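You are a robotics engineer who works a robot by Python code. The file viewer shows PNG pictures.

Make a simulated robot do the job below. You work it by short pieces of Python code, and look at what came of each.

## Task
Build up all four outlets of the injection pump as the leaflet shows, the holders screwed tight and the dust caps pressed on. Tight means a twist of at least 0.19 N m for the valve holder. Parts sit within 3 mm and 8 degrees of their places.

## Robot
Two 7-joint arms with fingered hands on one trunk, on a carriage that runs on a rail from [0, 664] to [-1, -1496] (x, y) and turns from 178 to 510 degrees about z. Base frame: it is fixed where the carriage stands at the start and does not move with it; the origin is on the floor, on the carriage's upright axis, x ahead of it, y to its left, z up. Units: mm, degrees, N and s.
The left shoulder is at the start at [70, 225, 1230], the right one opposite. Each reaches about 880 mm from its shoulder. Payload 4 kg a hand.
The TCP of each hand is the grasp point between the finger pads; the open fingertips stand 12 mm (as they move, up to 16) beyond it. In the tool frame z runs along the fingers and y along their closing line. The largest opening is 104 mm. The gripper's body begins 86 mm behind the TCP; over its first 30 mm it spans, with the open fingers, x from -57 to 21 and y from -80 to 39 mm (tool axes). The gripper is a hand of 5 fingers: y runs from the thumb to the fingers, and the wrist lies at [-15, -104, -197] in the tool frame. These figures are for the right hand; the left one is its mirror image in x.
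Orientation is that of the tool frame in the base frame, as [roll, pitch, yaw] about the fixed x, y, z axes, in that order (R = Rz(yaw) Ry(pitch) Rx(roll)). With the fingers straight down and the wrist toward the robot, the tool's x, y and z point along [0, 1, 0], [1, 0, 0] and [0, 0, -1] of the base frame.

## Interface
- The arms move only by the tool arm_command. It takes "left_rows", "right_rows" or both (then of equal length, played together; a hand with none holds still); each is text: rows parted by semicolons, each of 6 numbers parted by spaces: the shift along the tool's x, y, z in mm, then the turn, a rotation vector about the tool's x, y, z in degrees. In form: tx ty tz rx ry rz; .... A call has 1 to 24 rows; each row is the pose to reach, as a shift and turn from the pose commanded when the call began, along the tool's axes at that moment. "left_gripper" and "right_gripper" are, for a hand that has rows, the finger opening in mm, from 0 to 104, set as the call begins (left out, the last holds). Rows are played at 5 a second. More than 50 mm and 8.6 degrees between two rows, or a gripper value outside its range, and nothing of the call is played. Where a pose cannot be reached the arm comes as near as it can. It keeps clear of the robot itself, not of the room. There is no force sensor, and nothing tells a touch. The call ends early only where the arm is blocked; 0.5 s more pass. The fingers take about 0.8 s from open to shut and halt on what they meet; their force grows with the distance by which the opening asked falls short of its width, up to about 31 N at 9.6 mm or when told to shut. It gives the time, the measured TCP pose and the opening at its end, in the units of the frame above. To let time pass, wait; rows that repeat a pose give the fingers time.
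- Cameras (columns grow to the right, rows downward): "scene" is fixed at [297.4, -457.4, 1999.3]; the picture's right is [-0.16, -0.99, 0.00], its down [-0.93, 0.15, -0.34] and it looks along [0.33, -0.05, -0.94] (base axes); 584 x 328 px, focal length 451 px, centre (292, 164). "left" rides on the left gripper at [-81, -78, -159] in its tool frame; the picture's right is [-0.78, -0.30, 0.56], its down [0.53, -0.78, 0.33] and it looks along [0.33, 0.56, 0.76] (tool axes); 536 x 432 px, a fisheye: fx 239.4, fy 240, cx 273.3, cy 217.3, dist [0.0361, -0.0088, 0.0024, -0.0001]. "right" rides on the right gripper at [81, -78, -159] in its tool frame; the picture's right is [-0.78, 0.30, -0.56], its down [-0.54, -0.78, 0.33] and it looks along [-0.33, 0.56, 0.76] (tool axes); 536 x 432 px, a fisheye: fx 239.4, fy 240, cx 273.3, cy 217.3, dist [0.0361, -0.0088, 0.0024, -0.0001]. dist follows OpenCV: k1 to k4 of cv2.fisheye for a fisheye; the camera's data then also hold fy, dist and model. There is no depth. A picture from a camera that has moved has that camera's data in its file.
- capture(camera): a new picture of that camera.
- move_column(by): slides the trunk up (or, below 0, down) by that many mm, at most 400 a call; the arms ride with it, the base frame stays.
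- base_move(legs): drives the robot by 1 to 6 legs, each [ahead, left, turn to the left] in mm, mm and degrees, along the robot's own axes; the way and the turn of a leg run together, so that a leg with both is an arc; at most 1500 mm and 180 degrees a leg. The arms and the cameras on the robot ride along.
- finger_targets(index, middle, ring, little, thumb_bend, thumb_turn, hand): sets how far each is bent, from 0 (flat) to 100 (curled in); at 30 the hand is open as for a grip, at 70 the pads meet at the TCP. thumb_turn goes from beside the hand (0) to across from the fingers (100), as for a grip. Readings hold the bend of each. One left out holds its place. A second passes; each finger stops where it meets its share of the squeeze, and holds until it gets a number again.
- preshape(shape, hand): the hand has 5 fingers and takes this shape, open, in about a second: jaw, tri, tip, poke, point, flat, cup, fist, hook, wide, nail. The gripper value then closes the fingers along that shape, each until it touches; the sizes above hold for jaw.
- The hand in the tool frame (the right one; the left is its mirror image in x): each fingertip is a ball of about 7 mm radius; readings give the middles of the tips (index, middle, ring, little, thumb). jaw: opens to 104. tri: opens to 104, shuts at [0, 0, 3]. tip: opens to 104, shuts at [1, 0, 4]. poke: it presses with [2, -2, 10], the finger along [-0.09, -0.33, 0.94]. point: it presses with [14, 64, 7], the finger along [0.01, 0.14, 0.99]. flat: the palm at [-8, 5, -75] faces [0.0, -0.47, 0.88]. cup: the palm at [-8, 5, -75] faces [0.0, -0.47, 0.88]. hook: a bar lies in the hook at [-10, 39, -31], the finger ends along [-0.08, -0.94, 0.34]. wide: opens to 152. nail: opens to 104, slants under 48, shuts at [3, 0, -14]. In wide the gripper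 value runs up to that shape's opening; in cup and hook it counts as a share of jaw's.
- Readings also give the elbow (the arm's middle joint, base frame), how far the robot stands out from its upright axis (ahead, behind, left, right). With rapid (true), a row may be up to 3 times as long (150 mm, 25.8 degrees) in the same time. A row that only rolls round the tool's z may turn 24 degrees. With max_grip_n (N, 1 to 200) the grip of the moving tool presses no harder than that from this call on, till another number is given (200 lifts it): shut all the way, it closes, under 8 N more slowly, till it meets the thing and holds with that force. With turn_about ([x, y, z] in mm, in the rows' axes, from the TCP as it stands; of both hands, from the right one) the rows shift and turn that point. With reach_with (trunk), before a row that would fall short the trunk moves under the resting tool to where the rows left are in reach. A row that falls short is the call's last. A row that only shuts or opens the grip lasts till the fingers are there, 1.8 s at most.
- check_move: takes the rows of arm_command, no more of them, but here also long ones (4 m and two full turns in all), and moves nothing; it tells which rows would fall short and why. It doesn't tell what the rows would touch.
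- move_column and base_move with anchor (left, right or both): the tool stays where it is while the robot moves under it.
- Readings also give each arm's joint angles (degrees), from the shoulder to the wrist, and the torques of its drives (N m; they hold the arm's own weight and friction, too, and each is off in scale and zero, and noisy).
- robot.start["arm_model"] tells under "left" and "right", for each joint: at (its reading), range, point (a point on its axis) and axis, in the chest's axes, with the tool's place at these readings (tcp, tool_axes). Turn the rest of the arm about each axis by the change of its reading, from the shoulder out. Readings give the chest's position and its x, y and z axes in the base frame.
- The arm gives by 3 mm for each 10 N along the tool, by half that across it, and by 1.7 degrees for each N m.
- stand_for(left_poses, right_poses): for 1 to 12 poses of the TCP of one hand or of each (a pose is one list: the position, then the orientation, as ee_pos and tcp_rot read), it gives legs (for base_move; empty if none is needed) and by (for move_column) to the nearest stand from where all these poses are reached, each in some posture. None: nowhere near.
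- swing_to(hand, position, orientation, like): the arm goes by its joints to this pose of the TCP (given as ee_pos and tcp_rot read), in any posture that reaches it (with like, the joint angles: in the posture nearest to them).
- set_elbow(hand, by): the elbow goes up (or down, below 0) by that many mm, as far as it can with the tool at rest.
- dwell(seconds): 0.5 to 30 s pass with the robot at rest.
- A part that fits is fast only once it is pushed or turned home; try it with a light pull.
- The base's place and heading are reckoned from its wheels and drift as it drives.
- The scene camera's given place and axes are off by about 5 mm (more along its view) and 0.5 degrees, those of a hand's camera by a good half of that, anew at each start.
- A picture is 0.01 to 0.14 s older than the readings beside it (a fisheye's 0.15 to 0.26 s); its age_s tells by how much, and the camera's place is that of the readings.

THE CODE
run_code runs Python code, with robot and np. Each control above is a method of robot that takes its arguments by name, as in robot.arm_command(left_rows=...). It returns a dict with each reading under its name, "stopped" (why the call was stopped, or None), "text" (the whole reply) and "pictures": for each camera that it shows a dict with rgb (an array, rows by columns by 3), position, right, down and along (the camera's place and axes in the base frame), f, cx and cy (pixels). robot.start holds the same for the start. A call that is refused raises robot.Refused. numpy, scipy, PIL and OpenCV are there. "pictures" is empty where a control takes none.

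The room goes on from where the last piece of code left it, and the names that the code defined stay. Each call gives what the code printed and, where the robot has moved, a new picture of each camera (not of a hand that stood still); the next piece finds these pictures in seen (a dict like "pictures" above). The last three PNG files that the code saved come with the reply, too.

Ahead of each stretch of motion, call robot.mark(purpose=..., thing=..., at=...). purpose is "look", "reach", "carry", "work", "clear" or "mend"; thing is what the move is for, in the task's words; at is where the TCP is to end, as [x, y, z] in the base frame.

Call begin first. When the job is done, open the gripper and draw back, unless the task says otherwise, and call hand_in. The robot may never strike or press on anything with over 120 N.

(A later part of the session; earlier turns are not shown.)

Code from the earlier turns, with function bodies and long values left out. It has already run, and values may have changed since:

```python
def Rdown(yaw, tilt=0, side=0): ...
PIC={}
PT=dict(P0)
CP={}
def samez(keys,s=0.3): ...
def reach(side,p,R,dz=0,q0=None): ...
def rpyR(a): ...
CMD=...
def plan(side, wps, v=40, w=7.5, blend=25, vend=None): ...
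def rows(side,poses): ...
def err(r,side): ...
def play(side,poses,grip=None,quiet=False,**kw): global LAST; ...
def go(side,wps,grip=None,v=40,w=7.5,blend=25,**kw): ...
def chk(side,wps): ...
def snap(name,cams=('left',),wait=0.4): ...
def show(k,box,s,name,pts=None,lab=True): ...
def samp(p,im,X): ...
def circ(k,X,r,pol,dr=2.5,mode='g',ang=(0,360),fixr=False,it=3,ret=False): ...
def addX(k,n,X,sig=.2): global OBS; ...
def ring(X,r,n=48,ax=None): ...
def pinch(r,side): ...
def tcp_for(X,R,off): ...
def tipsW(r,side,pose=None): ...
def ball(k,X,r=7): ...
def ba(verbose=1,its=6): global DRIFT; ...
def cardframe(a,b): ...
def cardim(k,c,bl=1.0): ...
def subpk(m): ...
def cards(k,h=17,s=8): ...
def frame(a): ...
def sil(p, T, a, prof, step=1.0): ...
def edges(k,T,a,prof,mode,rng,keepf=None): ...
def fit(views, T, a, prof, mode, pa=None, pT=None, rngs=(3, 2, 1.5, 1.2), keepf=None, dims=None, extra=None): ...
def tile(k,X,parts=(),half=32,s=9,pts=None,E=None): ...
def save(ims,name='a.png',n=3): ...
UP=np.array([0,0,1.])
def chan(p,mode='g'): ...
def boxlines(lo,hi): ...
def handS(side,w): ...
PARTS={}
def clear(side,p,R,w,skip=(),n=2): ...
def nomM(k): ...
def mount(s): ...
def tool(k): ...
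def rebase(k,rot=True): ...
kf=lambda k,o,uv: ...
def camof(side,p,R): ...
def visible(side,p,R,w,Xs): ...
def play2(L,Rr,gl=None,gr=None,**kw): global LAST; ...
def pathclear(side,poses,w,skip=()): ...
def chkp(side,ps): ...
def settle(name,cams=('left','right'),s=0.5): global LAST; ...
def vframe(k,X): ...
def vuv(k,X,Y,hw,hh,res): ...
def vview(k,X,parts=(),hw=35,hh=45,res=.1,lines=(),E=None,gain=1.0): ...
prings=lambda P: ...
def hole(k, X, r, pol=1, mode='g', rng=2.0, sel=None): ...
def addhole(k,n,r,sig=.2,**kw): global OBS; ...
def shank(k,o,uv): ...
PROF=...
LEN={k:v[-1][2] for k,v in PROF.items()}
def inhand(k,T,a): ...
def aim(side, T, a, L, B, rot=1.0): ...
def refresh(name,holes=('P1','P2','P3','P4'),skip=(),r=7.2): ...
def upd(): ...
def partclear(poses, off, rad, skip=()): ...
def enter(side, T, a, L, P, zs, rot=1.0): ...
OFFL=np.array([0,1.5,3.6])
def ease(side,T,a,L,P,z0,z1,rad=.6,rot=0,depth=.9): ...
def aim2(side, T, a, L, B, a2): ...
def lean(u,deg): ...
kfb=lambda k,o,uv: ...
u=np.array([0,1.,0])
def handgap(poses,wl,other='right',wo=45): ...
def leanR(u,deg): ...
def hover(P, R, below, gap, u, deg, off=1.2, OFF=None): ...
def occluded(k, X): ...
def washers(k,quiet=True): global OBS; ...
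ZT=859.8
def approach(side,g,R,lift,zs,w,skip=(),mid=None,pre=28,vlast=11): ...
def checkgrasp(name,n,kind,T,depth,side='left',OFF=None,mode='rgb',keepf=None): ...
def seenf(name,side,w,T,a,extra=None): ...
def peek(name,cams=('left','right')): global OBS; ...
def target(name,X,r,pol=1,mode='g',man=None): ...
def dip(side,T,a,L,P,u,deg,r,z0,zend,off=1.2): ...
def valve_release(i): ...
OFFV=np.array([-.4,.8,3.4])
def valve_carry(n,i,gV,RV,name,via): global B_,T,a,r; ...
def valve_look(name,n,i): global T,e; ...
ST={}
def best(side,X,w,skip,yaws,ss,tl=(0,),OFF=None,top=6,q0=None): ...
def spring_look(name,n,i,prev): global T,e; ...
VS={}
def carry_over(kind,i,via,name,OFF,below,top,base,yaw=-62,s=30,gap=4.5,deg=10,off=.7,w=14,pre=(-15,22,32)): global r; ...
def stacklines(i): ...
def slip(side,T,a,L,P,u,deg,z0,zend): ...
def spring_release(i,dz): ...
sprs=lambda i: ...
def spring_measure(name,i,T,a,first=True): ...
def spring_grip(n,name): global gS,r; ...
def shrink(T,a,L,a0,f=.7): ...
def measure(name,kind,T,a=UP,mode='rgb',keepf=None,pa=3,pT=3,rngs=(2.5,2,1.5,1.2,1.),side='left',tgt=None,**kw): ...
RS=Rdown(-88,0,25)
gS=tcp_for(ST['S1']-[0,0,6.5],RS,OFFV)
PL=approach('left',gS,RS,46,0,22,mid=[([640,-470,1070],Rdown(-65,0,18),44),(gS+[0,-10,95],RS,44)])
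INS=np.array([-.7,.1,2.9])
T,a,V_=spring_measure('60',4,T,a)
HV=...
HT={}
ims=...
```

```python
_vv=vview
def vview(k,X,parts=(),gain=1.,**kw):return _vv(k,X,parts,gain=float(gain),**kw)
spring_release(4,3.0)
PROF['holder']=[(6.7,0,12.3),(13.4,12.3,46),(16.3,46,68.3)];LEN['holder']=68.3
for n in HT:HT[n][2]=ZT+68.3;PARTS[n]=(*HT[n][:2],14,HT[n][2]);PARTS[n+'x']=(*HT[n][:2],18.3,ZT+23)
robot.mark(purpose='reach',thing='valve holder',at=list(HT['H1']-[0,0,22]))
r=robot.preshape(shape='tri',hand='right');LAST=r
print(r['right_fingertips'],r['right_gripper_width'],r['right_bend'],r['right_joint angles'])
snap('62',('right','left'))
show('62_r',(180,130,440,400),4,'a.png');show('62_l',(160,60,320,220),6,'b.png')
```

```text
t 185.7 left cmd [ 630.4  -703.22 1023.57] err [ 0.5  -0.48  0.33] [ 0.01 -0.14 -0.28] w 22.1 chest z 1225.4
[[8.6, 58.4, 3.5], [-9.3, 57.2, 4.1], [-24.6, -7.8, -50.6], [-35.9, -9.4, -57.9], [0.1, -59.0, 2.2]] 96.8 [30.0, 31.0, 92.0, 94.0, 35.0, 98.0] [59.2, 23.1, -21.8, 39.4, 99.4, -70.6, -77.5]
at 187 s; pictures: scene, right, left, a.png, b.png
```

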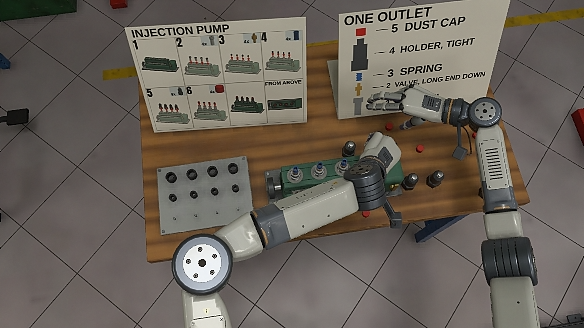

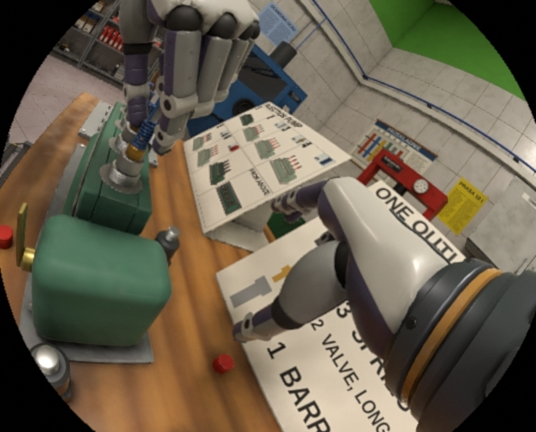

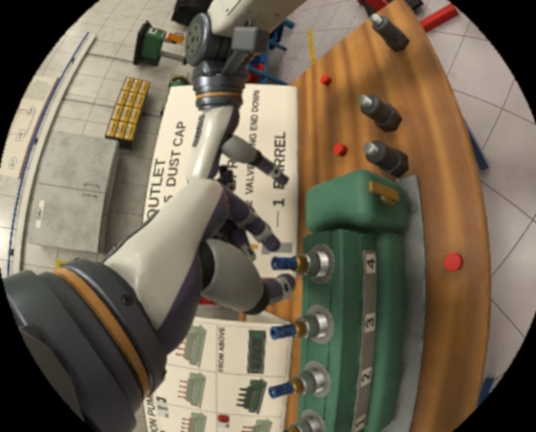

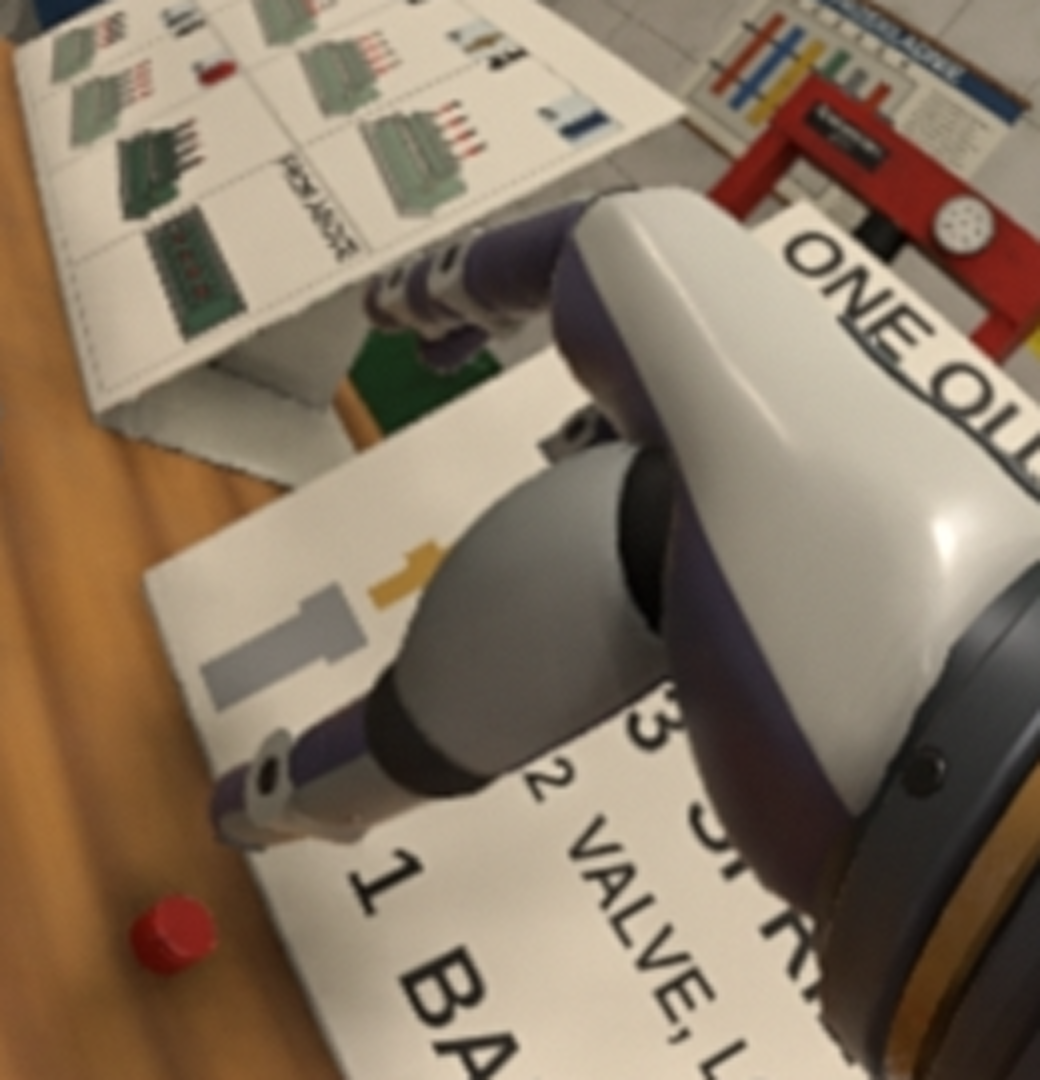

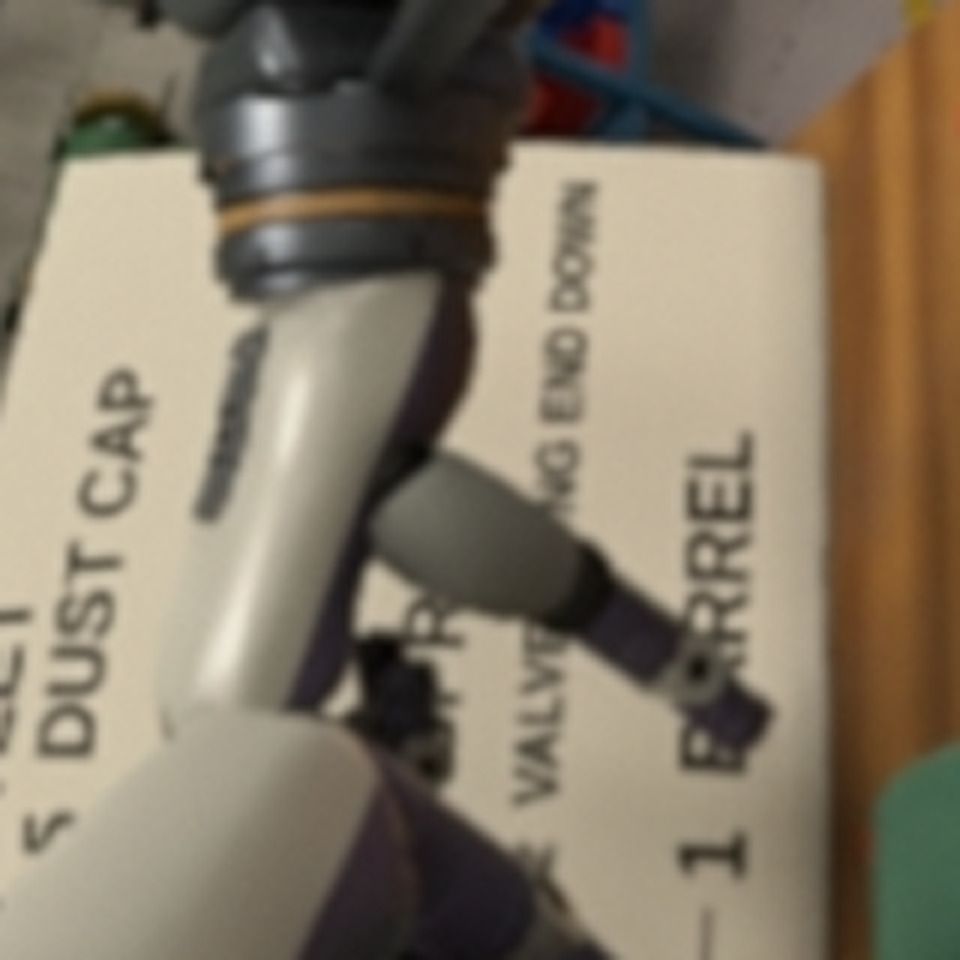

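```python
_hs=handS;SHAPE={'left':'tip','right':'tri'}
def handS(side,w):
    S_=_hs(side,w)
    if SHAPE[side]=='tri':
        S_=S_.copy();S_[:7,0]=8.6;M=S_[:7].copy();M[:,0]=-9.3;S_[13:16]=M[[0,2,4]];S_=np.vstack([S_[:-2],M[[1,3,5,6]],S_[-2:]])
    return S_
OFFR=np.array([-.3,1.5,3.6])
def spheres(side,p,R,w):
    S_=handS(side,w);return p+S_[:,:3]@R.T,S_[:,3]
SW=[spheres('right',PT['P%d'%i]+[0,0,z],Rdown(y),42) for i in (1,2,3,4) for z in (39,95) for y in range(-70,111,20)]
SWC=np.vstack([s[0] for s in SW]);SWR=np.concatenate([s[1] for s in SW])
Xs=np.array([PT[k]+[0,0,z] for k in['P1','P4'] for z in(-10,95)])
res=[]
for cpos in [(470,-480,1040),(470,-440,1040),(490,-430,1030),(450,-500,1040),(450,-450,1050),(510,-400,1030),(480,-400,1060)]:
  for yaw in range(-120,-29,15):
    for tl in [0,-15,-30,15]:
      for s in [30,45,60,75]:
        R=Rdown(yaw,tl,s);p=np.array(cpos)-R@mount('left')[0];m,an=visible('left',p,R,22,Xs)
        if m<25 or an<4:continue
        c=clear('left',p,R,22)[0]
        if c[0]<30:continue
        C,rr=spheres('left',p,R,22);g=(np.linalg.norm(C[:,None]-SWC[None],axis=2)-rr[:,None]-SWR[None]).min()
        if g<35:continue
        res.append((cpos,yaw,tl,s,p,m,an,c,g))
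print(len(res))
for x in sorted(res,key=lambda x:np.linalg.norm(np.array(x[0])-PT['P4'])+.3*(abs(x[1]+60)+abs(x[2])+abs(x[3]-30)))[:12]:
    q,e=reach('left',x[4],Rdown(*x[1:4]),q0=[50,35,-60,100,40,-50,-20]);print(x[:4],np.round(x[4]),'%.0f %.0f'%x[5:7],x[7],'%.0f'%x[8],'%.0f'%e,np.round(q))
for n in HT:
    print(n);best('right',HT[n]-[0,0,24],42,[n,n+'x','table','plate'],range(-15,106,15),[0],OFF=OFFR,top=4,q0=[45,35,20,70,60,-80,-50])
```

```text
0
H1
   (75, 0, 0) [(5.2, 'gov', 12), (17.7, 'upper', 12)] [ 61.   3. -10.  36.  45. -85. -71.]
   (60, 0, 0) [(-3.6, 'gov', 12), (6.7, 'upper', 12)] [ 54.   4. -11.  51.  42. -81. -53.]
   (45, 0, 0) [(-4.4, 'gov', 12), (-2.6, 'upper', 12)] [ 49.   4. -12.  61.  34. -78. -36.]
   (30, 0, 0) [(-9.0, 'upper', 12), (-2.4, 'lower', 9)] [ 45.   2. -11.  67.  22. -77. -19.]
H2
   (-15, 0, 0) [(16.9, 'H3', 18), (24.3, 'gov', 6)] [ 24.   4.  -0. 103.  -5. -91.  13.]
   (0, 0, 0) [(15.8, 'H3', 18), (17.3, 'gov', 6)] [ 24.   8.   1. 103.   8. -90.   0.]
   (15, 0, 0) [(10.9, 'gov', 6), (18.3, 'H3', 18)] [ 25.  13.   1. 100.  22. -89. -11.]
   (30, 0, 0) [(5.0, 'gov', 4), (24.4, 'H3', 18)] [ 27.  18.  -1.  96.  36. -88. -23.]
H3
   (-15, 0, 0) [(44.7, 'H2', 9), (45.8, 'H2x', 7)] [ 24.   9.   7. 102.   1. -90.   6.]
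   (0, 0, 0) [(41.7, 'H2', 0), (42.1, 'H2x', 0)] [ 24.  14.   8. 100.  15. -88.  -5.]
   (15, 0, 0) [(34.1, 'H2', 2), (35.6, 'H2x', 0)] [ 25.  19.   6.  97.  29. -88. -17.]
   (30, 0, 0) [(25.9, 'H2', 3), (29.8, 'H2x', 0)] [ 27.  24.   4.  92.  42. -88. -29.]
H4
   (-15, 0, 0) [(105.5, 'H3x', 0), (106.9, 'H3', 3)] [ 19.  18.  23. 102.  15. -89.  -6.]
   (0, 0, 0) [(98.8, 'H3', 3), (98.9, 'H3x', 0)] [ 18.  24.  22.  99.  29. -89. -17.]
   (15, 0, 0) [(91.7, 'H3', 3), (93.3, 'H3x', 0)] [ 18.  30.  20.  94.  42. -88. -28.]
   (30, 0, 0) [(86.5, 'H3', 3), (89.5, 'H3x', 0)] [ 21.  34.  17.  87.  53. -90. -42.]
at 187 s; pictures: none, as the robot has not moved
```

```python
for yaw,s in [(80,0),(90,0),(100,0),(75,8),(85,8),(70,15),(80,15)]:
    R=Rdown(yaw,0,s);g=tcp_for(HT['H1']-[0,0,22],R,OFFR);q,e=reach('right',g,R,q0=[55,10,-10,50,45,-80,-60]);print(yaw,s,clear('right',g,R,40,['H1','H1x','table'],3),'%.0f'%e,np.round(q))
SW=[spheres('right',PT['P%d'%i]+[0,0,z],Rdown(y),42) for i in (1,2,3,4) for z,ys in ((39,range(-60,101,20)),(95,(60,80,100))) for y in ys]
SWC=np.vstack([s[0] for s in SW]);SWR=np.concatenate([s[1] for s in SW])
Xs=np.array([PT[k]+[0,0,z] for k in['P1','P4'] for z in(-10,75)])
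res=[]
for cpos in [(x,y,z) for x in(400,440,480) for y in(-520,-470,-420) for z in(990,1020,1050)]:
  for yaw in range(-120,-29,15):
    for tl in [0,-15,15,30]:
      for s in [30,45,60,75]:
        R=Rdown(yaw,tl,s);p=np.array(cpos)-R@mount('left')[0];m,an=visible('left',p,R,22,Xs)
        if m<15 or an<2:continue
        c=clear('left',p,R,22)[0]
        if c[0]<25:continue
        C,rr=spheres('left',p,R,22);g=(np.linalg.norm(C[:,None]-SWC[None],axis=2)-rr[:,None]-SWR[None]).min()
        if g<30:continue
        res.append((cpos,yaw,tl,s,p,m,an,c,g))
print(len(res))
for x in sorted(res,key=lambda x:np.linalg.norm(np.array(x[0])-PT['P3'])+.3*(abs(x[1]+60)+abs(x[2])+abs(x[3]-30)))[:14]:
    q,e=reach('left',x[4],Rdown(*x[1:4]),q0=[50,35,-60,100,40,-50,-20]);print(x[:4],np.round(x[4]),'%.0f %.0f'%x[5:7],x[7],'%.0f'%x[8],'%.0f'%e,np.round(q))
```

```text
80 0 [(9.6, 'gov', 12), (22.0, 'lower', 9), (22.1, 'upper', 12)] 0 [ 65.   3. -12.  29.  48. -85. -77.]
90 0 [(17.1, 'gov', 12), (20.2, 'lower', 2), (27.7, 'upper', 6)] 4 [ 76.   1. -17.   7.  54. -83. -94.]
100 0 [(15.2, 'lower', 2), (23.3, 'upper', 6), (24.8, 'gov', 12)] 16 [  76.    1.  -21.    7.   57.  -86. -102.]
75 8 [(15.2, 'gov', 12), (22.0, 'lower', 9), (28.3, 'upper', 12)] 4 [ 76.   1. -16.   7.  54. -80. -78.]
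85 8 [(23.2, 'gov', 12), (23.5, 'lower', 0), (34.5, 'upper', 0)] 16 [ 76.   1. -21.   7.  58. -84. -86.]
70 15 [(18.3, 'gov', 11), (20.1, 'lower', 7), (31.1, 'upper', 7)] 13 [ 75.   2. -16.   7.  55. -81. -71.]
80 15 [(25.0, 'lower', 7), (26.0, 'gov', 11), (35.8, 'plate', 7)] 26 [ 76.   2. -20.   7.  58. -84. -78.]
12
((400, -470, 990), -45, -15, 45) [ 595. -429.  955.] 15 6 (29.2, 'disc', 0) 32 0 [ 32.  37. -49. 118.  -0. -60.   3.]
((400, -470, 1020), -120, 0, 75) [ 517. -631. 1058.] 15 3 (95.9, 'v3', 7) 38 0 [ 64.  40. -81. 119.  37. -17. -48.]
((400, -420, 1020), -60, 0, 30) [ 575. -413.  918.] 26 5 (25.9, 'disc', 2) 54 0 [ 45.  46. -57. 112.  36. -59.  -9.]
((400, -420, 990), -60, 0, 45) [ 593. -402.  932.] 28 6 (29.3, 'disc', 2) 50 0 [ 41.  45. -56. 115.  18. -58.  -9.]
((400, -420, 1020), -60, 0, 45) [ 593. -402.  962.] 32 5 (47.3, 'disc', 1) 37 0 [ 44.  46. -56. 117.  22. -61.  -9.]
((400, -420, 1050), -60, 0, 30) [ 575. -413.  948.] 31 5 (34.6, 'disc', 0) 40 0 [ 48.  46. -56. 114.  40. -62.  -9.]
((400, -420, 990), -60, 0, 60) [ 601. -398.  979.] 28 3 (57.5, 'upper', 5) 37 0 [ 39.  44. -56. 120.   3. -61. -10.]
((400, -420, 990), -60, -15, 45) [ 599. -431.  955.] 57 2 (26.9, 'disc', 0) 36 0 [ 33.  44. -48. 116.  18. -43. -10.]
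((400, -420, 990), -60, 15, 75) [ 596. -376. 1015.] 17 4 (71.6, 'upper', 6) 32 0 [ 46.  42. -65. 122. -10. -77. -15.]
((400, -420, 1020), -120, 0, 75) [ 517. -581. 1058.] 61 3 (94.5, 'v2', 7) 40 0 [ 72.  50. -89. 122.  36.  -9. -43.]
((400, -420, 990), -120, -15, 75) [ 496. -589. 1046.] 29 4 (107.4, 'upper', 7) 61 0 [  24.   32.  -34.  117.   94.  -41. -117.]
((400, -420, 1020), -120, -15, 75) [ 496. -589. 1076.] 32 8 (115.7, 'v2', 7) 38 0 [  28.   32.  -34.  119.   92.  -42. -111.]
at 187 s; pictures: none, as the robot has not moved
```

```python
cards('62_r');washers('62_r');ba(0);rebase('62_r')
RPk=Rdown(-62,0,38);pPk=np.array([402,-420,1020])-RPk@mount('left')[0];print(pPk,visible('left',pPk,RPk,22,Xs),clear('left',pPk,RPk,22))
p,R=CMD['left']
PL=plan('left',[(p+[0,0,40],R,18),([590,-560,1072],R,42),(pPk+[0,-10,85],RPk,42),(pPk,RPk,30)],blend=25)
RH=Rdown(80);gH=tcp_for(HT['H1']-[0,0,22],RH,OFFR)
PR=[CMD['right']]*3+plan('right',[(gH+[6,-12,90],Rdown(77,-6,0),30),(gH+[0,0,42],RH,22)],blend=20)
n=max(len(PL),len(PR));pad=lambda P:P+[P[-1]]*(n-len(P))
def gap2(a,b,wl,wr):
    C1,r1=spheres('left',*a,wl);C2,r2=spheres('right',*b,wr);return (np.linalg.norm(C1[:,None]-C2[None],axis=2)-r1[:,None]-r2[None]).min()
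print(len(PL),len(PR),[round(gap2(a,b,22,60)) for a,b in zip(pad(PL),pad(PR))]);print([clear('left',p,R,22,(),1)[0][:2] for p,R in PL]);print([clear('right',p,R,42,(),1)[0][:2] for p,R in PR])
if chkp('left',PL) and chkp('right',PR+[(gH,RH)]):
    robot.mark(purpose='reach',thing='valve holder',at=list(gH))
    r=play2(PL,PR,gr=41);print(r['right_fingertips']);print(settle('63',('left','right','scene')),washers('63_l'),washers('63_r'));ba(1)
    t=tipsW(LAST,'right',tool('63_r'));print(tool('63_r')[0]-CMD['right'][0])
    save([vview('63_r',HT['H1']-[0,0,5],[(HT['H1'],UP,PROF['holder'])],hw=45,hh=50,res=.14,gain=1.5,lines=[ball('63_r',t[i]) for i in(0,1,4)]),vview('63_l',PT['B2']+[0,20*-1,10],sum([sprs(i) for i in(1,2,3,4)],[]),hw=85,hh=50,res=.14,gain=1.3)])
```

```text
rebase 62_r [-0.54  0.22  1.66] [ 0.   -0.15  0.05]
[ 587.99 -412.81  940.93] (np.float64(39.23811106792195), np.float64(4.643292447969345)) [(26.7, 'disc', 1), (46.6, 'upper', 5)]
13 11 [92, 93, 109, 132, 148, 164, 173, 184, 203, 219, 217, 216, 217]
[(3.6, 'v4'), (15.5, 'v4'), (28.9, 'v4'), (32.7, 'v3'), (39.1, 'v3'), (39.9, 'v2'), (34.8, 'v1'), (31.7, 'v1'), (56.2, 'v1'), (62.1, 'upper'), (51.8, 'upper'), (33.7, 'disc'), (26.7, 'disc')]
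[(50.0, 'gov'), (50.0, 'gov'), (50.0, 'gov'), (46.4, 'gov'), (42.6, 'gov'), (40.0, 'gov'), (36.1, 'gov'), (32.4, 'gov'), (26.9, 'gov'), (22.4, 'gov'), (17.1, 'H1')]
every row is in reach
every row is in reach
t 189.9 left cmd [ 587.99 -412.81  940.93] err [ 0.71 -0.59 -0.93] [ 0.12 -0.05  0.06] w 22.1 chest z 1225.7
t 189.9 right cmd [ 707.53 -690.02  951.7 ] err [ 0.97  1.22 -0.5 ] [ 0.33  0.14 -0.2 ] w 41.3 chest z 1225.7
[[8.1, 27.7, 4.4], [-10.2, 28.1, 4.2], [-25.3, -6.9, -54.7], [-35.8, -7.8, -61.6], [0.4, -27.8, 2.5]]
[8, 22, 51] 0 0
left [-0.49 -0.87 -6.6   0.14  0.24  0.01] +- [0.31 0.27 0.36 0.03 0.03 0.03]
right [ 1.47  0.74 -3.4   0.33  0.32 -0.05] +- [0.43 0.44 0.4  0.04 0.04 0.04]
scene [ 3.25 -1.54 -1.65  0.    0.52 -0.11] +- [1.2  1.53 0.91 0.08 0.06 0.04]
60_l 15 med 0.05 [ 0.09  0.31  0.26  0.04 -0.02  0.06] []
60_r 17 med 0.03 [ 0.5  -0.04 -0.   -0.01  0.04 -0.04] []
62_r 18 med 0.04 [ 0.55  0.01 -0.07  0.01  0.01 -0.03] []
63_l 8 med 0.09 [ 0.26  0.11 -0.16  0.04  0.03  0.01] []
63_r 22 med 0.09 [ 0.39  0.18 -0.1   0.02 -0.03  0.02] []
63_s 51 med 0.06 [0. 0. 0. 0. 0. 0.] []
[ 0.78  1.43 -0.58]
at 190 s; pictures: scene, right, left
```

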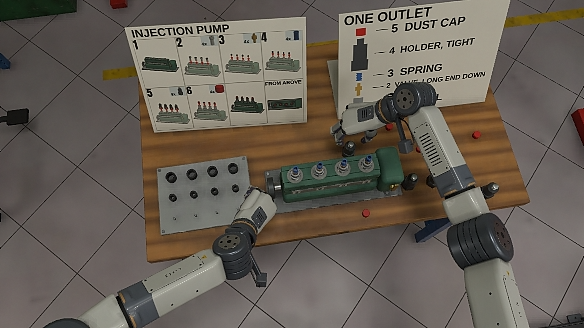

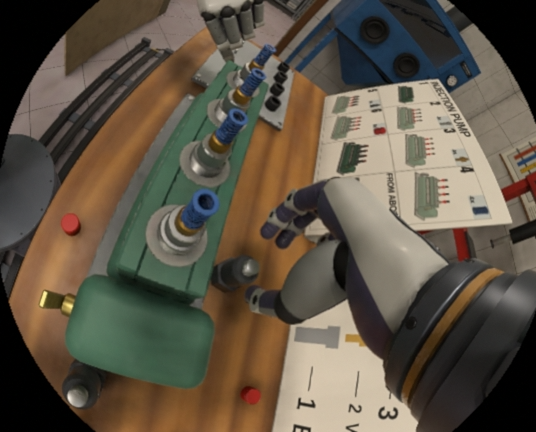

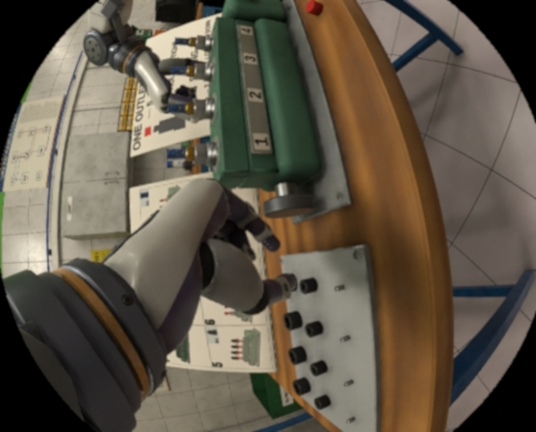

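```python
i1=vview('63_r',HT['H1']-[0,0,5],[(HT['H1'],UP,PROF['holder'])],hw=45,hh=50,res=.14,gain=1.5,lines=[ball('63_r',t[i]) for i in(0,1,4)])
i2=vview('63_l',PT['B2']+[0,-20,10],sum([sprs(i) for i in(1,2,3,4)],[]),hw=85,hh=50,res=.14,gain=1.3)
print(i1.shape,i2.shape);save([i1],'a.png');save([i2],'b.png')
```

```text
(715, 643, 3) (715, 1215, 3)
at 190 s; pictures: a.png, b.png
```

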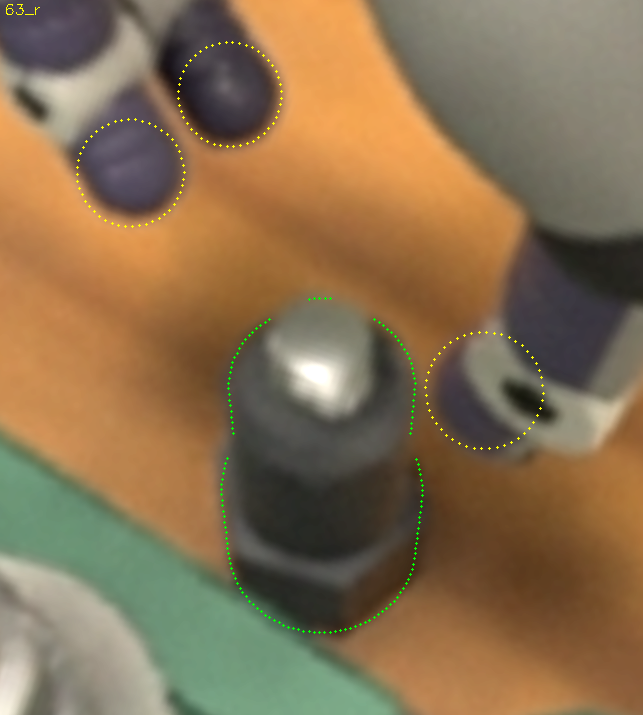

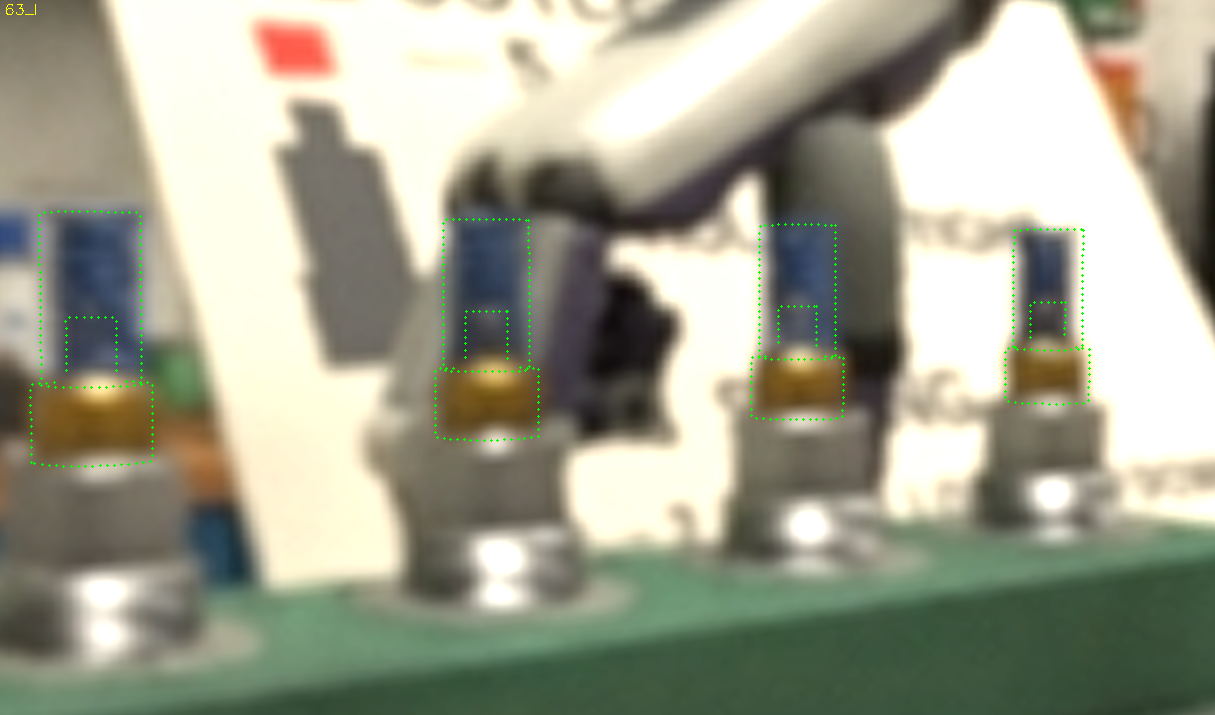

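```python
rebase('63_r');gH=tcp_for(HT['H1']-[0,0,22],RH,OFFR)
r=go('right',[(gH,RH)],v=14)
r=play('right',[CMD['right']]*3,grip=0,max_grip_n=200);print(r['right_fingertips'],r['right_joint torques'])
for P in ['P1','P2','P3','P4']:
    out=[];q=[55,10,-10,50,45,-80,-70]
    for yaw in range(120,-91,-15):
        q,e=reach('right',PT[P]+[0,0,42],Rdown(yaw),q0=q);out.append('%d:%.0f'%(yaw,e))
    print(P,' '.join(out))
snap('64',('right',));save([vview('64_r',HT['H1']-[0,0,25],[(HT['H1'],UP,PROF['holder'])],hw=40,hh=45,res=.14,gain=1.5)])
```

```text
rebase 63_r [ 0.78  1.43 -0.58] [ 0.23 -0.04 -0.16]
t 191.5 right cmd [ 707.53 -690.02  909.7 ] err [-0.13 -1.78  1.4 ] [-0.28  0.15 -0.2 ] w 41.3 chest z 1225.6
t 193.2 right cmd [ 707.53 -690.02  909.7 ] err [-0.23 -1.68  1.3 ] [-0.28  0.15 -0.2 ] w 21.7 chest z 1225.6
[[9.2, 18.3, 3.1], [-10.5, 18.3, 4.2], [-25.2, -7.7, -61.0], [-35.4, -7.1, -67.3], [0.3, -17.1, 2.3]] [21.13, -0.11, 3.78, 5.2, 0.85, 0.22, 0.08]
P1 120:0 105:0 90:0 75:0 60:0 45:0 30:0 15:0 0:0 -15:0 -30:0 -45:12 -60:0 -75:0 -90:8
P2 120:0 105:0 90:0 75:0 60:0 45:0 30:0 15:0 0:0 -15:0 -30:0 -45:6 -60:31 -75:56 -90:0
P3 120:0 105:0 90:0 75:0 60:0 45:0 30:0 15:0 0:0 -15:0 -30:0 -45:0 -60:18 -75:43 -90:69
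P4 120:0 105:0 90:0 75:0 60:0 45:0 30:0 15:0 0:0 -15:0 -30:0 -45:0 -60:0 -75:0 -90:0
at 193 s; pictures: scene, right, a.png
```

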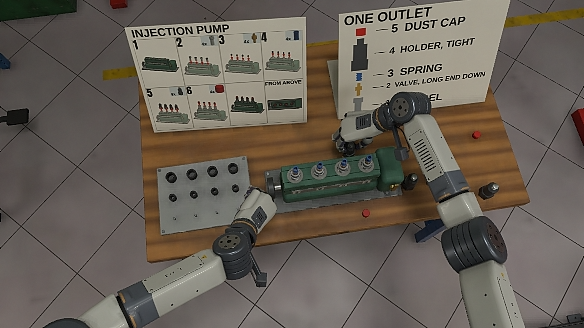

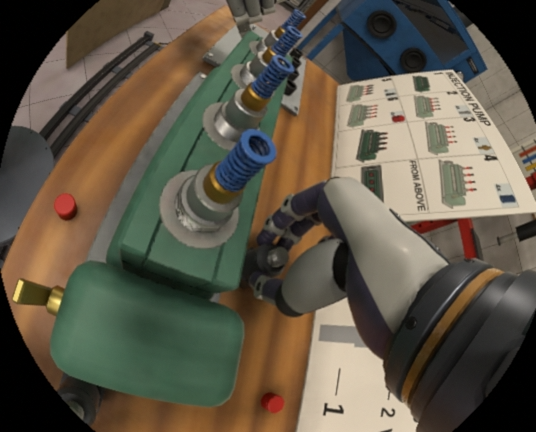

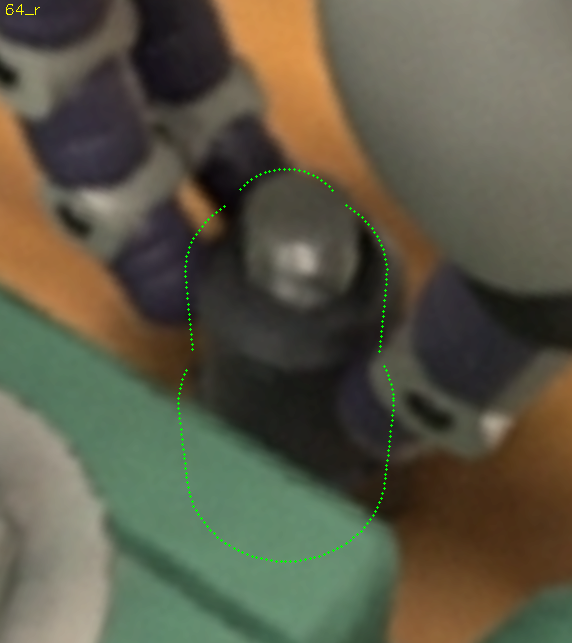

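```python
del PARTS['H1'],PARTS['H1x']
def holder_carry(g,R0,i,name,yaw,via):
    global r
    RI=Rdown(yaw);hov=tcp_for(np.array([*PT['P%d'%i][:2],1032+46.3]),RI,OFFR)
    PR=plan('right',via+[(hov+[0,0,10],RI,25),(hov,RI,8)],blend=25)
    pc=partclear([(p+R@(OFFR-OFFL),R) for p,R in PR],46.3,18);print(len(PR),pathclear('right',PR,27),pc,round(min(gap2(CMD['left'],b,22,27) for b in PR)))
    robot.mark(purpose='carry',thing='valve holder',at=list(hov-[0,0,50]))
    assert min(x[0] for x in pc[4:-2])>9 and chkp('right',PR)
    r=play('right',PR);print(r['right_fingertips'],r['right_joint angles'],[l for l in r['text'].split('\n') if 'allow' in l]);print(settle(name),washers(name+'_l'),washers(name+'_r'));ba(0)
    p,R=tool(name+'_r');return p+R@OFFR+[0,0,22]
def holder_measure(name,i,T,a=UP,pa=3,pT=3,rngs=(3,2,1.5,1.2,1),zc=25):
    kf=seenf(name,'right',27,T,a,lambda k,o,uv:(o[:,5]<2)|(o[:,2]<-67.5))
    T,a=measure(name,'holder',T,a,mode='rgb',keepf=kf,tgt=PT['P%d'%i],pa=pa,pT=pT,rngs=rngs,side='right')
    save([vview(k,T-[0,0,68-zc+10],[(T,a,PROF['holder'])],hw=36,hh=62,res=.13,gain=1.5,E=fit.E,lines=stacklines(i)) for k in[name+'_l',name+'_r']])
    return T,a
def seenf(name,side,w,T,a,extra=None):
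    p,R=tool(name+'_'+side[0]);S_=handS(side,w);S_=S_[:16] if SHAPE[side]=='tri' else S_[:13];C0=p+(S_[:,:3]+[0,1.0 if side=='left' else 0,0])@R.T
    def f(k,o,uv):
        X=T+o[:,:3]@frame(a).T;C=C0-CP[k]['position'];D=X-CP[k]['position'];dd=np.linalg.norm(D,axis=1);dc=np.linalg.norm(C,axis=1)
        ang=np.arccos(np.clip((D/dd[:,None])@(C/dc[:,None]).T,-1,1))-np.arcsin(np.clip((S_[:,3]+1.5)/dc,0,1))
        ok=~((ang<0)&(dc[None]<dd[:,None]+2)).any(1)
        return ok&extra(k,o,uv) if extra else ok
    return f
p,R=CMD['right']
T=holder_carry(gH,RH,1,'65',105,[(gH+[2,0,35],RH,14),(gH+[0,15,185],Rdown(84),42),([655,-560,1100],Rdown(100),42)])
T,a=holder_measure('65',1,T)
```

```text
13 (13.4, 'gov', 12, 0) [(1.7, 'plate'), (15.6, 'plate'), (20.7, 'lower'), (20.6, 'lower'), (31.0, 'upper'), (40.4, 'upper'), (45.6, 'v3'), (33.3, 'v3'), (23.2, 'v2'), (21.9, 'v1'), (15.9, 'v1'), (10.0, 'v1'), (6.1, 'v1')] 69
every row is in reach
t 196.3 right cmd [ 630.39 -531.01 1081.9 ] err [-0.59 -2.39  3.7 ] [-0.03  0.1   0.  ] w 19.4 chest z 1225.2
[[10.6, 16.4, 2.7], [-8.0, 18.3, 3.4], [-25.3, -3.6, -65.8], [-36.7, -5.2, -71.0], [0.3, -15.9, 1.8]] [79.7, -1.0, -43.9, 43.4, 82.4, -97.5, -64.8] ["right joints allow a turn about the tool's z of: [180.0, -10.0]"]
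[8, 7] 0 3
tilt [-0.83  2.81] end-target [ 0.26 -3.48 47.57] sd [0.14 0.14 0.11 0.26 0.22 0.11 0.08 0.18] dr [-0.13  0.19  0.22] inhand [ -0.18   3.39 -17.92] [ 0.    0.05 -1.  ] tool-cmd [-0.16 -1.84  1.18]
at 197 s; pictures: scene, right, a.png
```

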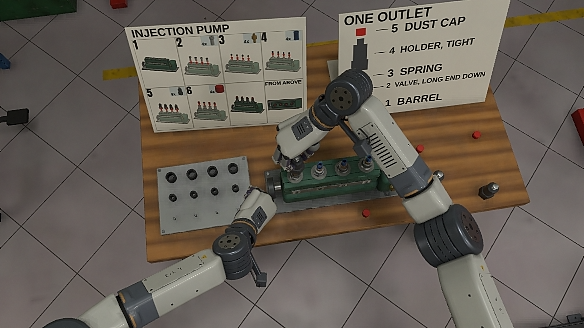

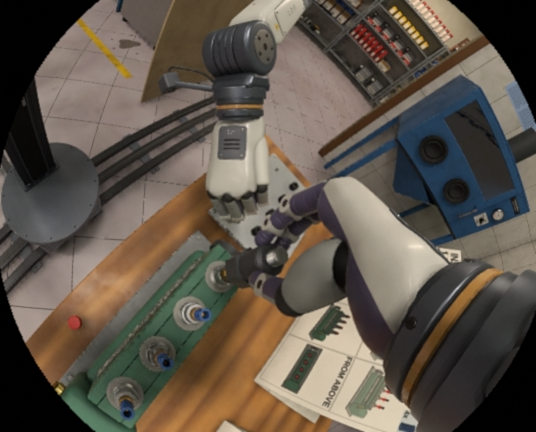

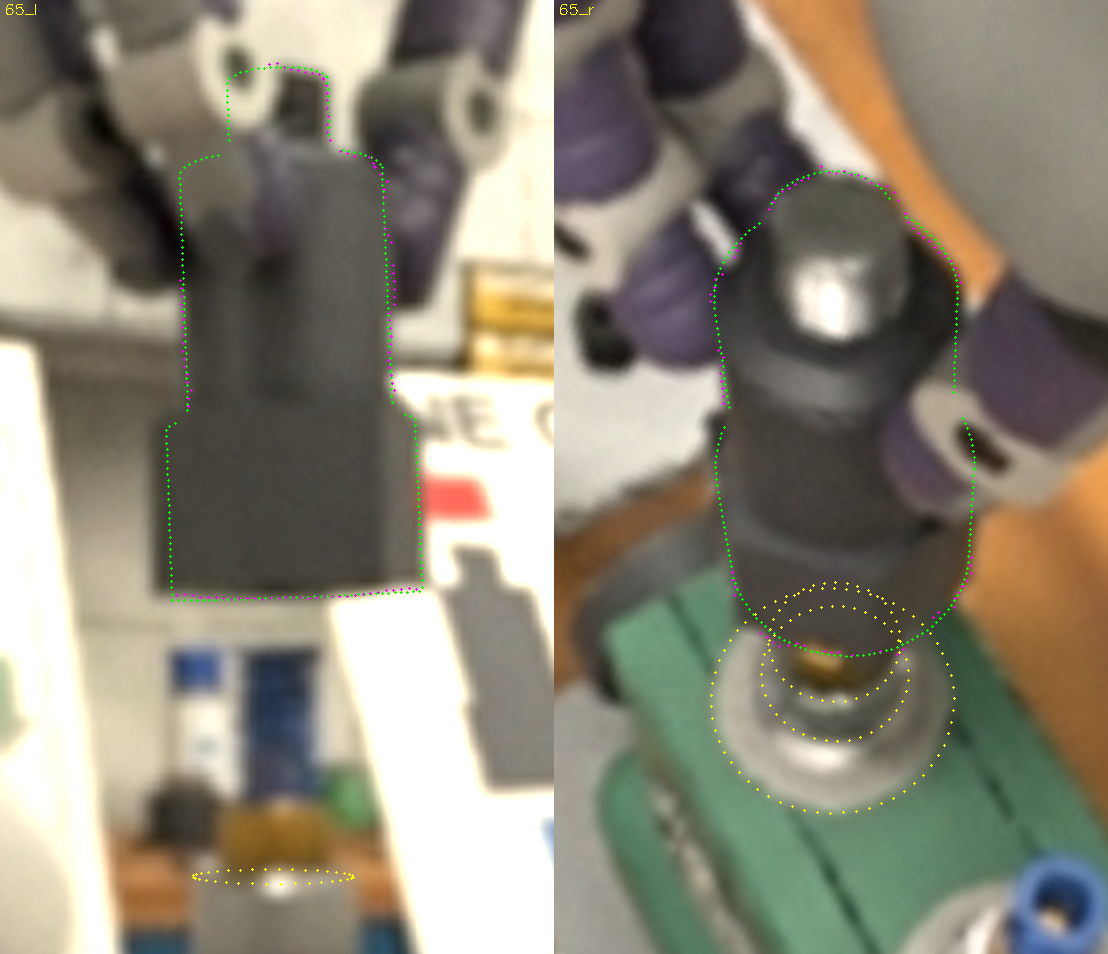

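```python
import inspect
T,a=holder_measure('65',1,T,a)
print(LAST['text'])
```

```text
tilt [-0.77  2.99] end-target [ 0.23 -3.63 47.54] sd [0.13 0.14 0.11 0.26 0.21 0.11 0.08 0.17] dr [-0.12  0.21  0.25] inhand [ -0.23   3.44 -17.89] [ 0.    0.05 -1.  ] tool-cmd [-0.16 -1.84  1.18]
time: 196.8
left_ee_pos: [588.2, -413.4, 940.5]
left_tcp_rot: [180.0, -38.0, 28.1]
left_gripper_width: 22.1
left_shape: tip
left_bend: [60.0, 93.0, 95.0, 96.0, 61.0, 100.0]
left_fingertips: [[0.1, 18.6, 4.2], [9.5, -3.7, -48.1], [24.7, -6.9, -55.1], [36.6, -8.5, -62.1], [0.0, -18.2, 2.9]]
left_joint angles: [85.9, 49.3, -107.0, 114.4, 27.5, -44.8, 21.4]
left_joint torques: [13.96, -0.89, 8.49, 0.08, -0.48, 0.4, 0.1]
left_elbow: [309.4, -99.4, 1203.3]
right_ee_pos: [629.9, -533.4, 1085.5]
right_tcp_rot: [179.9, -0.1, -165.0]
right_gripper_width: 19.4
right_shape: tri
right_bend: [62.0, 61.0, 100.0, 100.0, 62.0, 100.0]
right_fingertips: [[10.6, 16.4, 2.7], [-8.0, 18.3, 3.4], [-25.3, -3.6, -65.8], [-36.7, -5.2, -71.0], [0.6, -16.0, 2.1]]
right_joint angles: [79.7, -1.0, -43.9, 43.4, 82.4, -97.5, -64.8]
right_joint torques: [21.0, -1.56, 4.81, 4.73, 0.93, 0.34, 0.1]
right_elbow: [402.8, -772.7, 1180.2]
trunk travel left (down, up): [-719.0, 221.0]
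robot x, y, heading: [-0.6, -560.6, -0.7]
stands out: [731.0, 228.0, 1451.0, 1151.0]
chest position: [-0.4, -566.0, 1225.2]
chest axes: [[1.0, -0.0087, -0.0002], [0.0087, 1.0, 0.0], [0.0002, 0.0, 1.0]]
at 197 s; pictures: a.png
```

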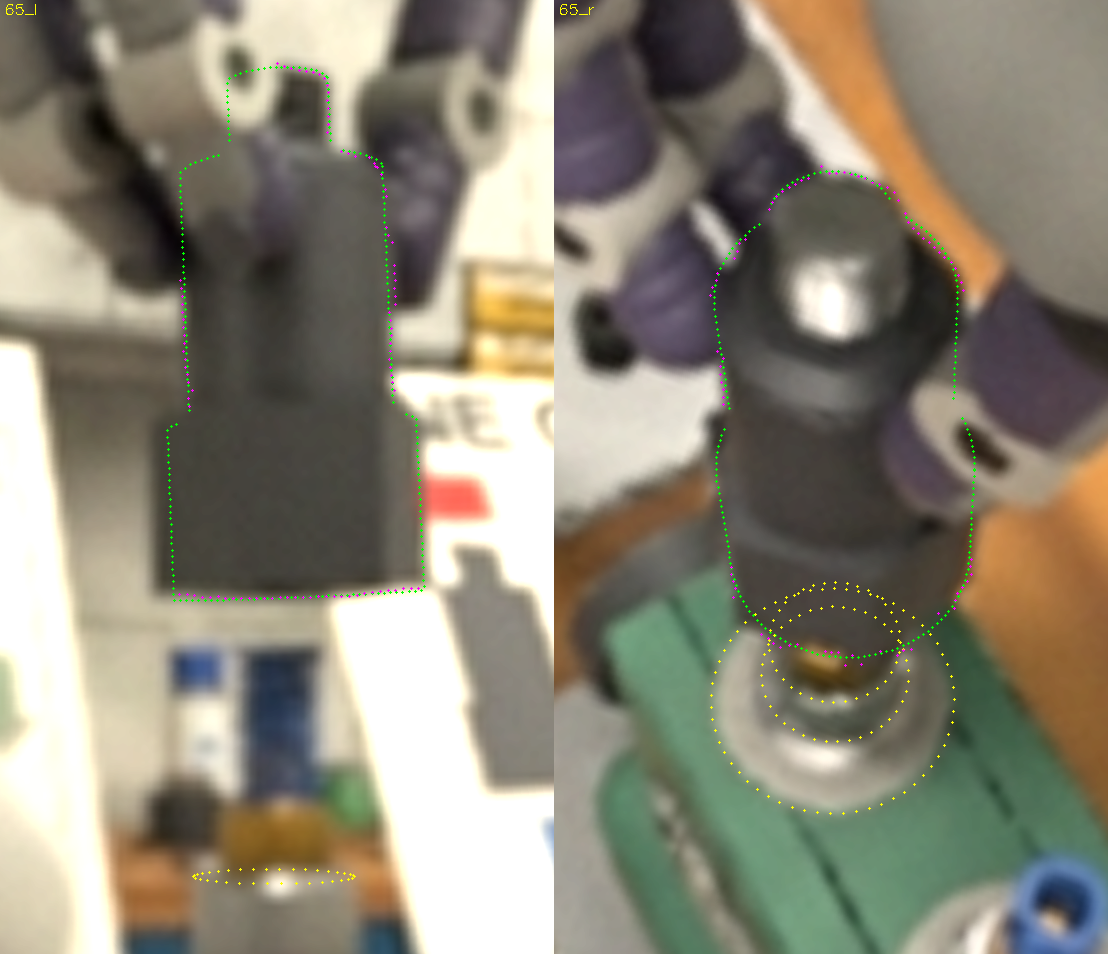

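```python
P=PT['P1']
p1,R1=aim2('right',T,a,68.3,P+[0,0,44],UP);p2,R2=aim2('right',T,a,68.3,P+[0,0,14],UP)
robot.mark(purpose='carry',thing='valve holder',at=list(p2))
PR=plan('right',[(p1,R1,5),(p2,R2,9)],blend=2);print(len(PR))
r=play('right',PR);print(settle('66'),washers('66_l'),washers('66_r'));ba(0)
T,a=holder_measure('66',1,P+[0,0,14+68.3],UP,zc=35)
```

```text
6
t 198.4 right cmd [ 630.82 -529.95 1048.39] err [-2.02 -0.45 -0.09] [-0.1   0.41 -0.1 ] w 19.4 chest z 1225.2
[7, 6] 0 1
tilt [ 2.25 -1.76] end-target [-4.23  2.34 13.74] sd [0.16 0.13 0.11 0.23 0.28 0.12 0.08 0.2 ] dr [-0.12  0.17  0.11] inhand [  0.06   2.51 -18.3 ] [-0.02  0.01 -1.  ] tool-cmd [-1.77 -0.61  0.39]
at 199 s; pictures: scene, right, a.png
```

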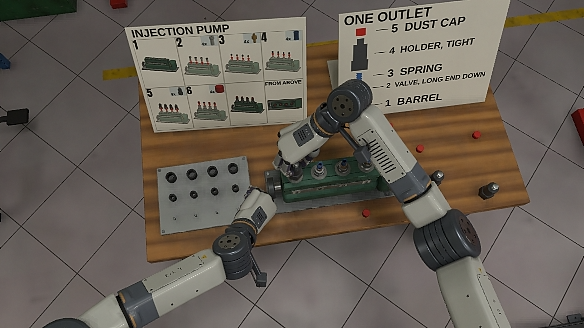

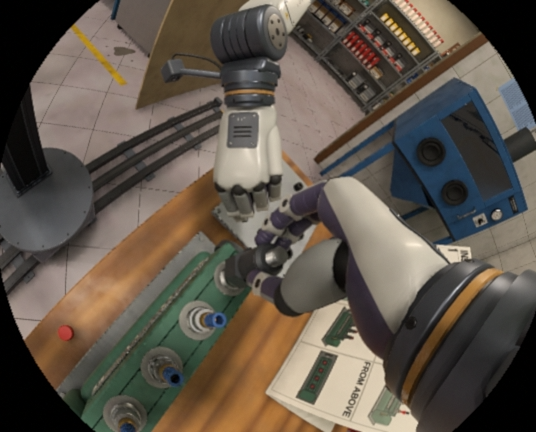

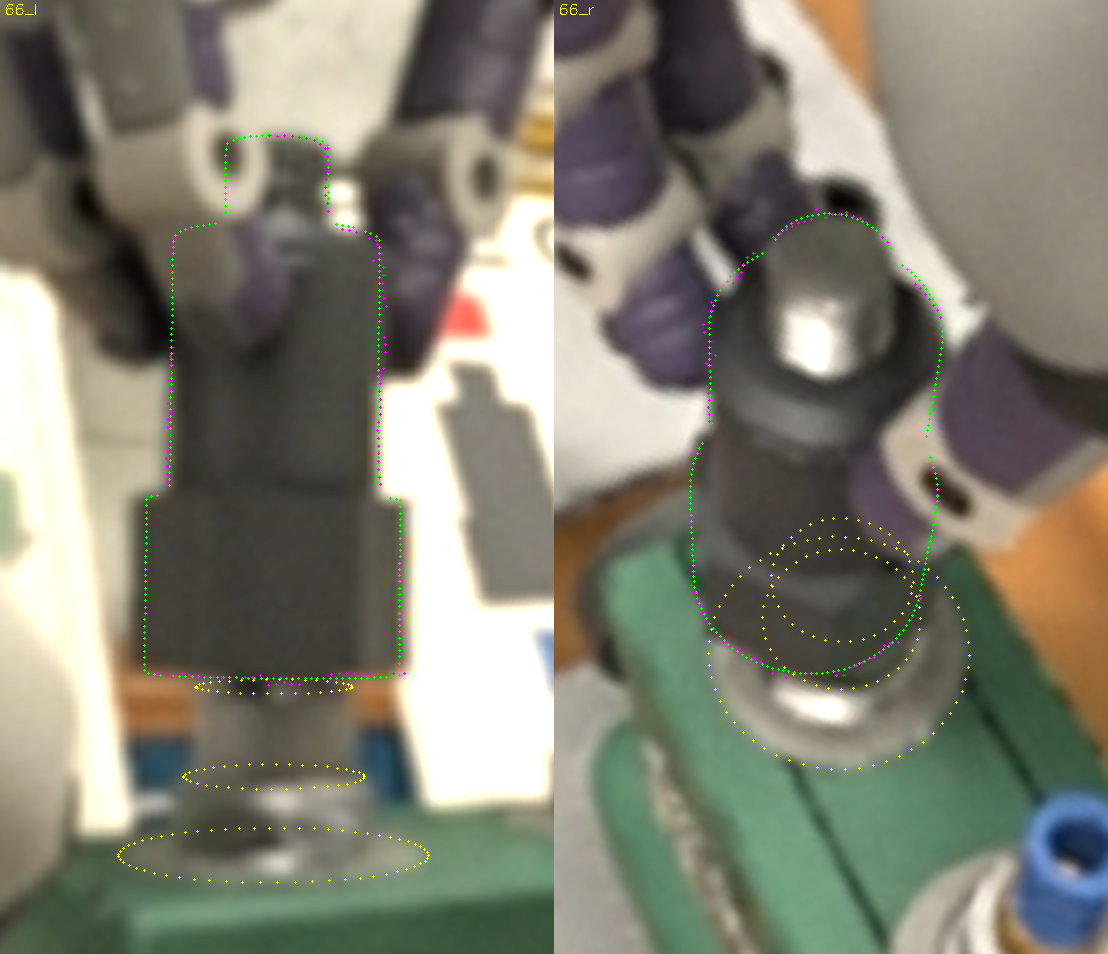

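```python
from PIL import Image
ims=[]
for k in ['65_r','66_r']:
    im=PIC[k]['rgb'][225:310,205:300].astype(float)
    im=np.clip((im/255)**.6*255*1.2,0,255).astype(np.uint8)
    ims.append(np.array(Image.fromarray(im).resize((95*8,85*8),Image.BICUBIC)))
Image.fromarray(np.hstack(ims)).save('b.png')
print(LAST['right_fingertips'],LAST['right_ee_pos'],LAST['right_tcp_rot'],LAST['right_joint torques'])
```

```text
[[10.6, 16.4, 2.7], [-8.0, 18.3, 3.4], [-25.3, -3.6, -65.8], [-36.7, -5.2, -71.0], [1.6, -16.5, 1.7]] [628.8, -530.4, 1048.6] [176.9, -0.4, -165.1] [21.19, -2.39, 4.95, 4.87, 1.01, 0.33, 0.08]
at 199 s; pictures: b.png
```

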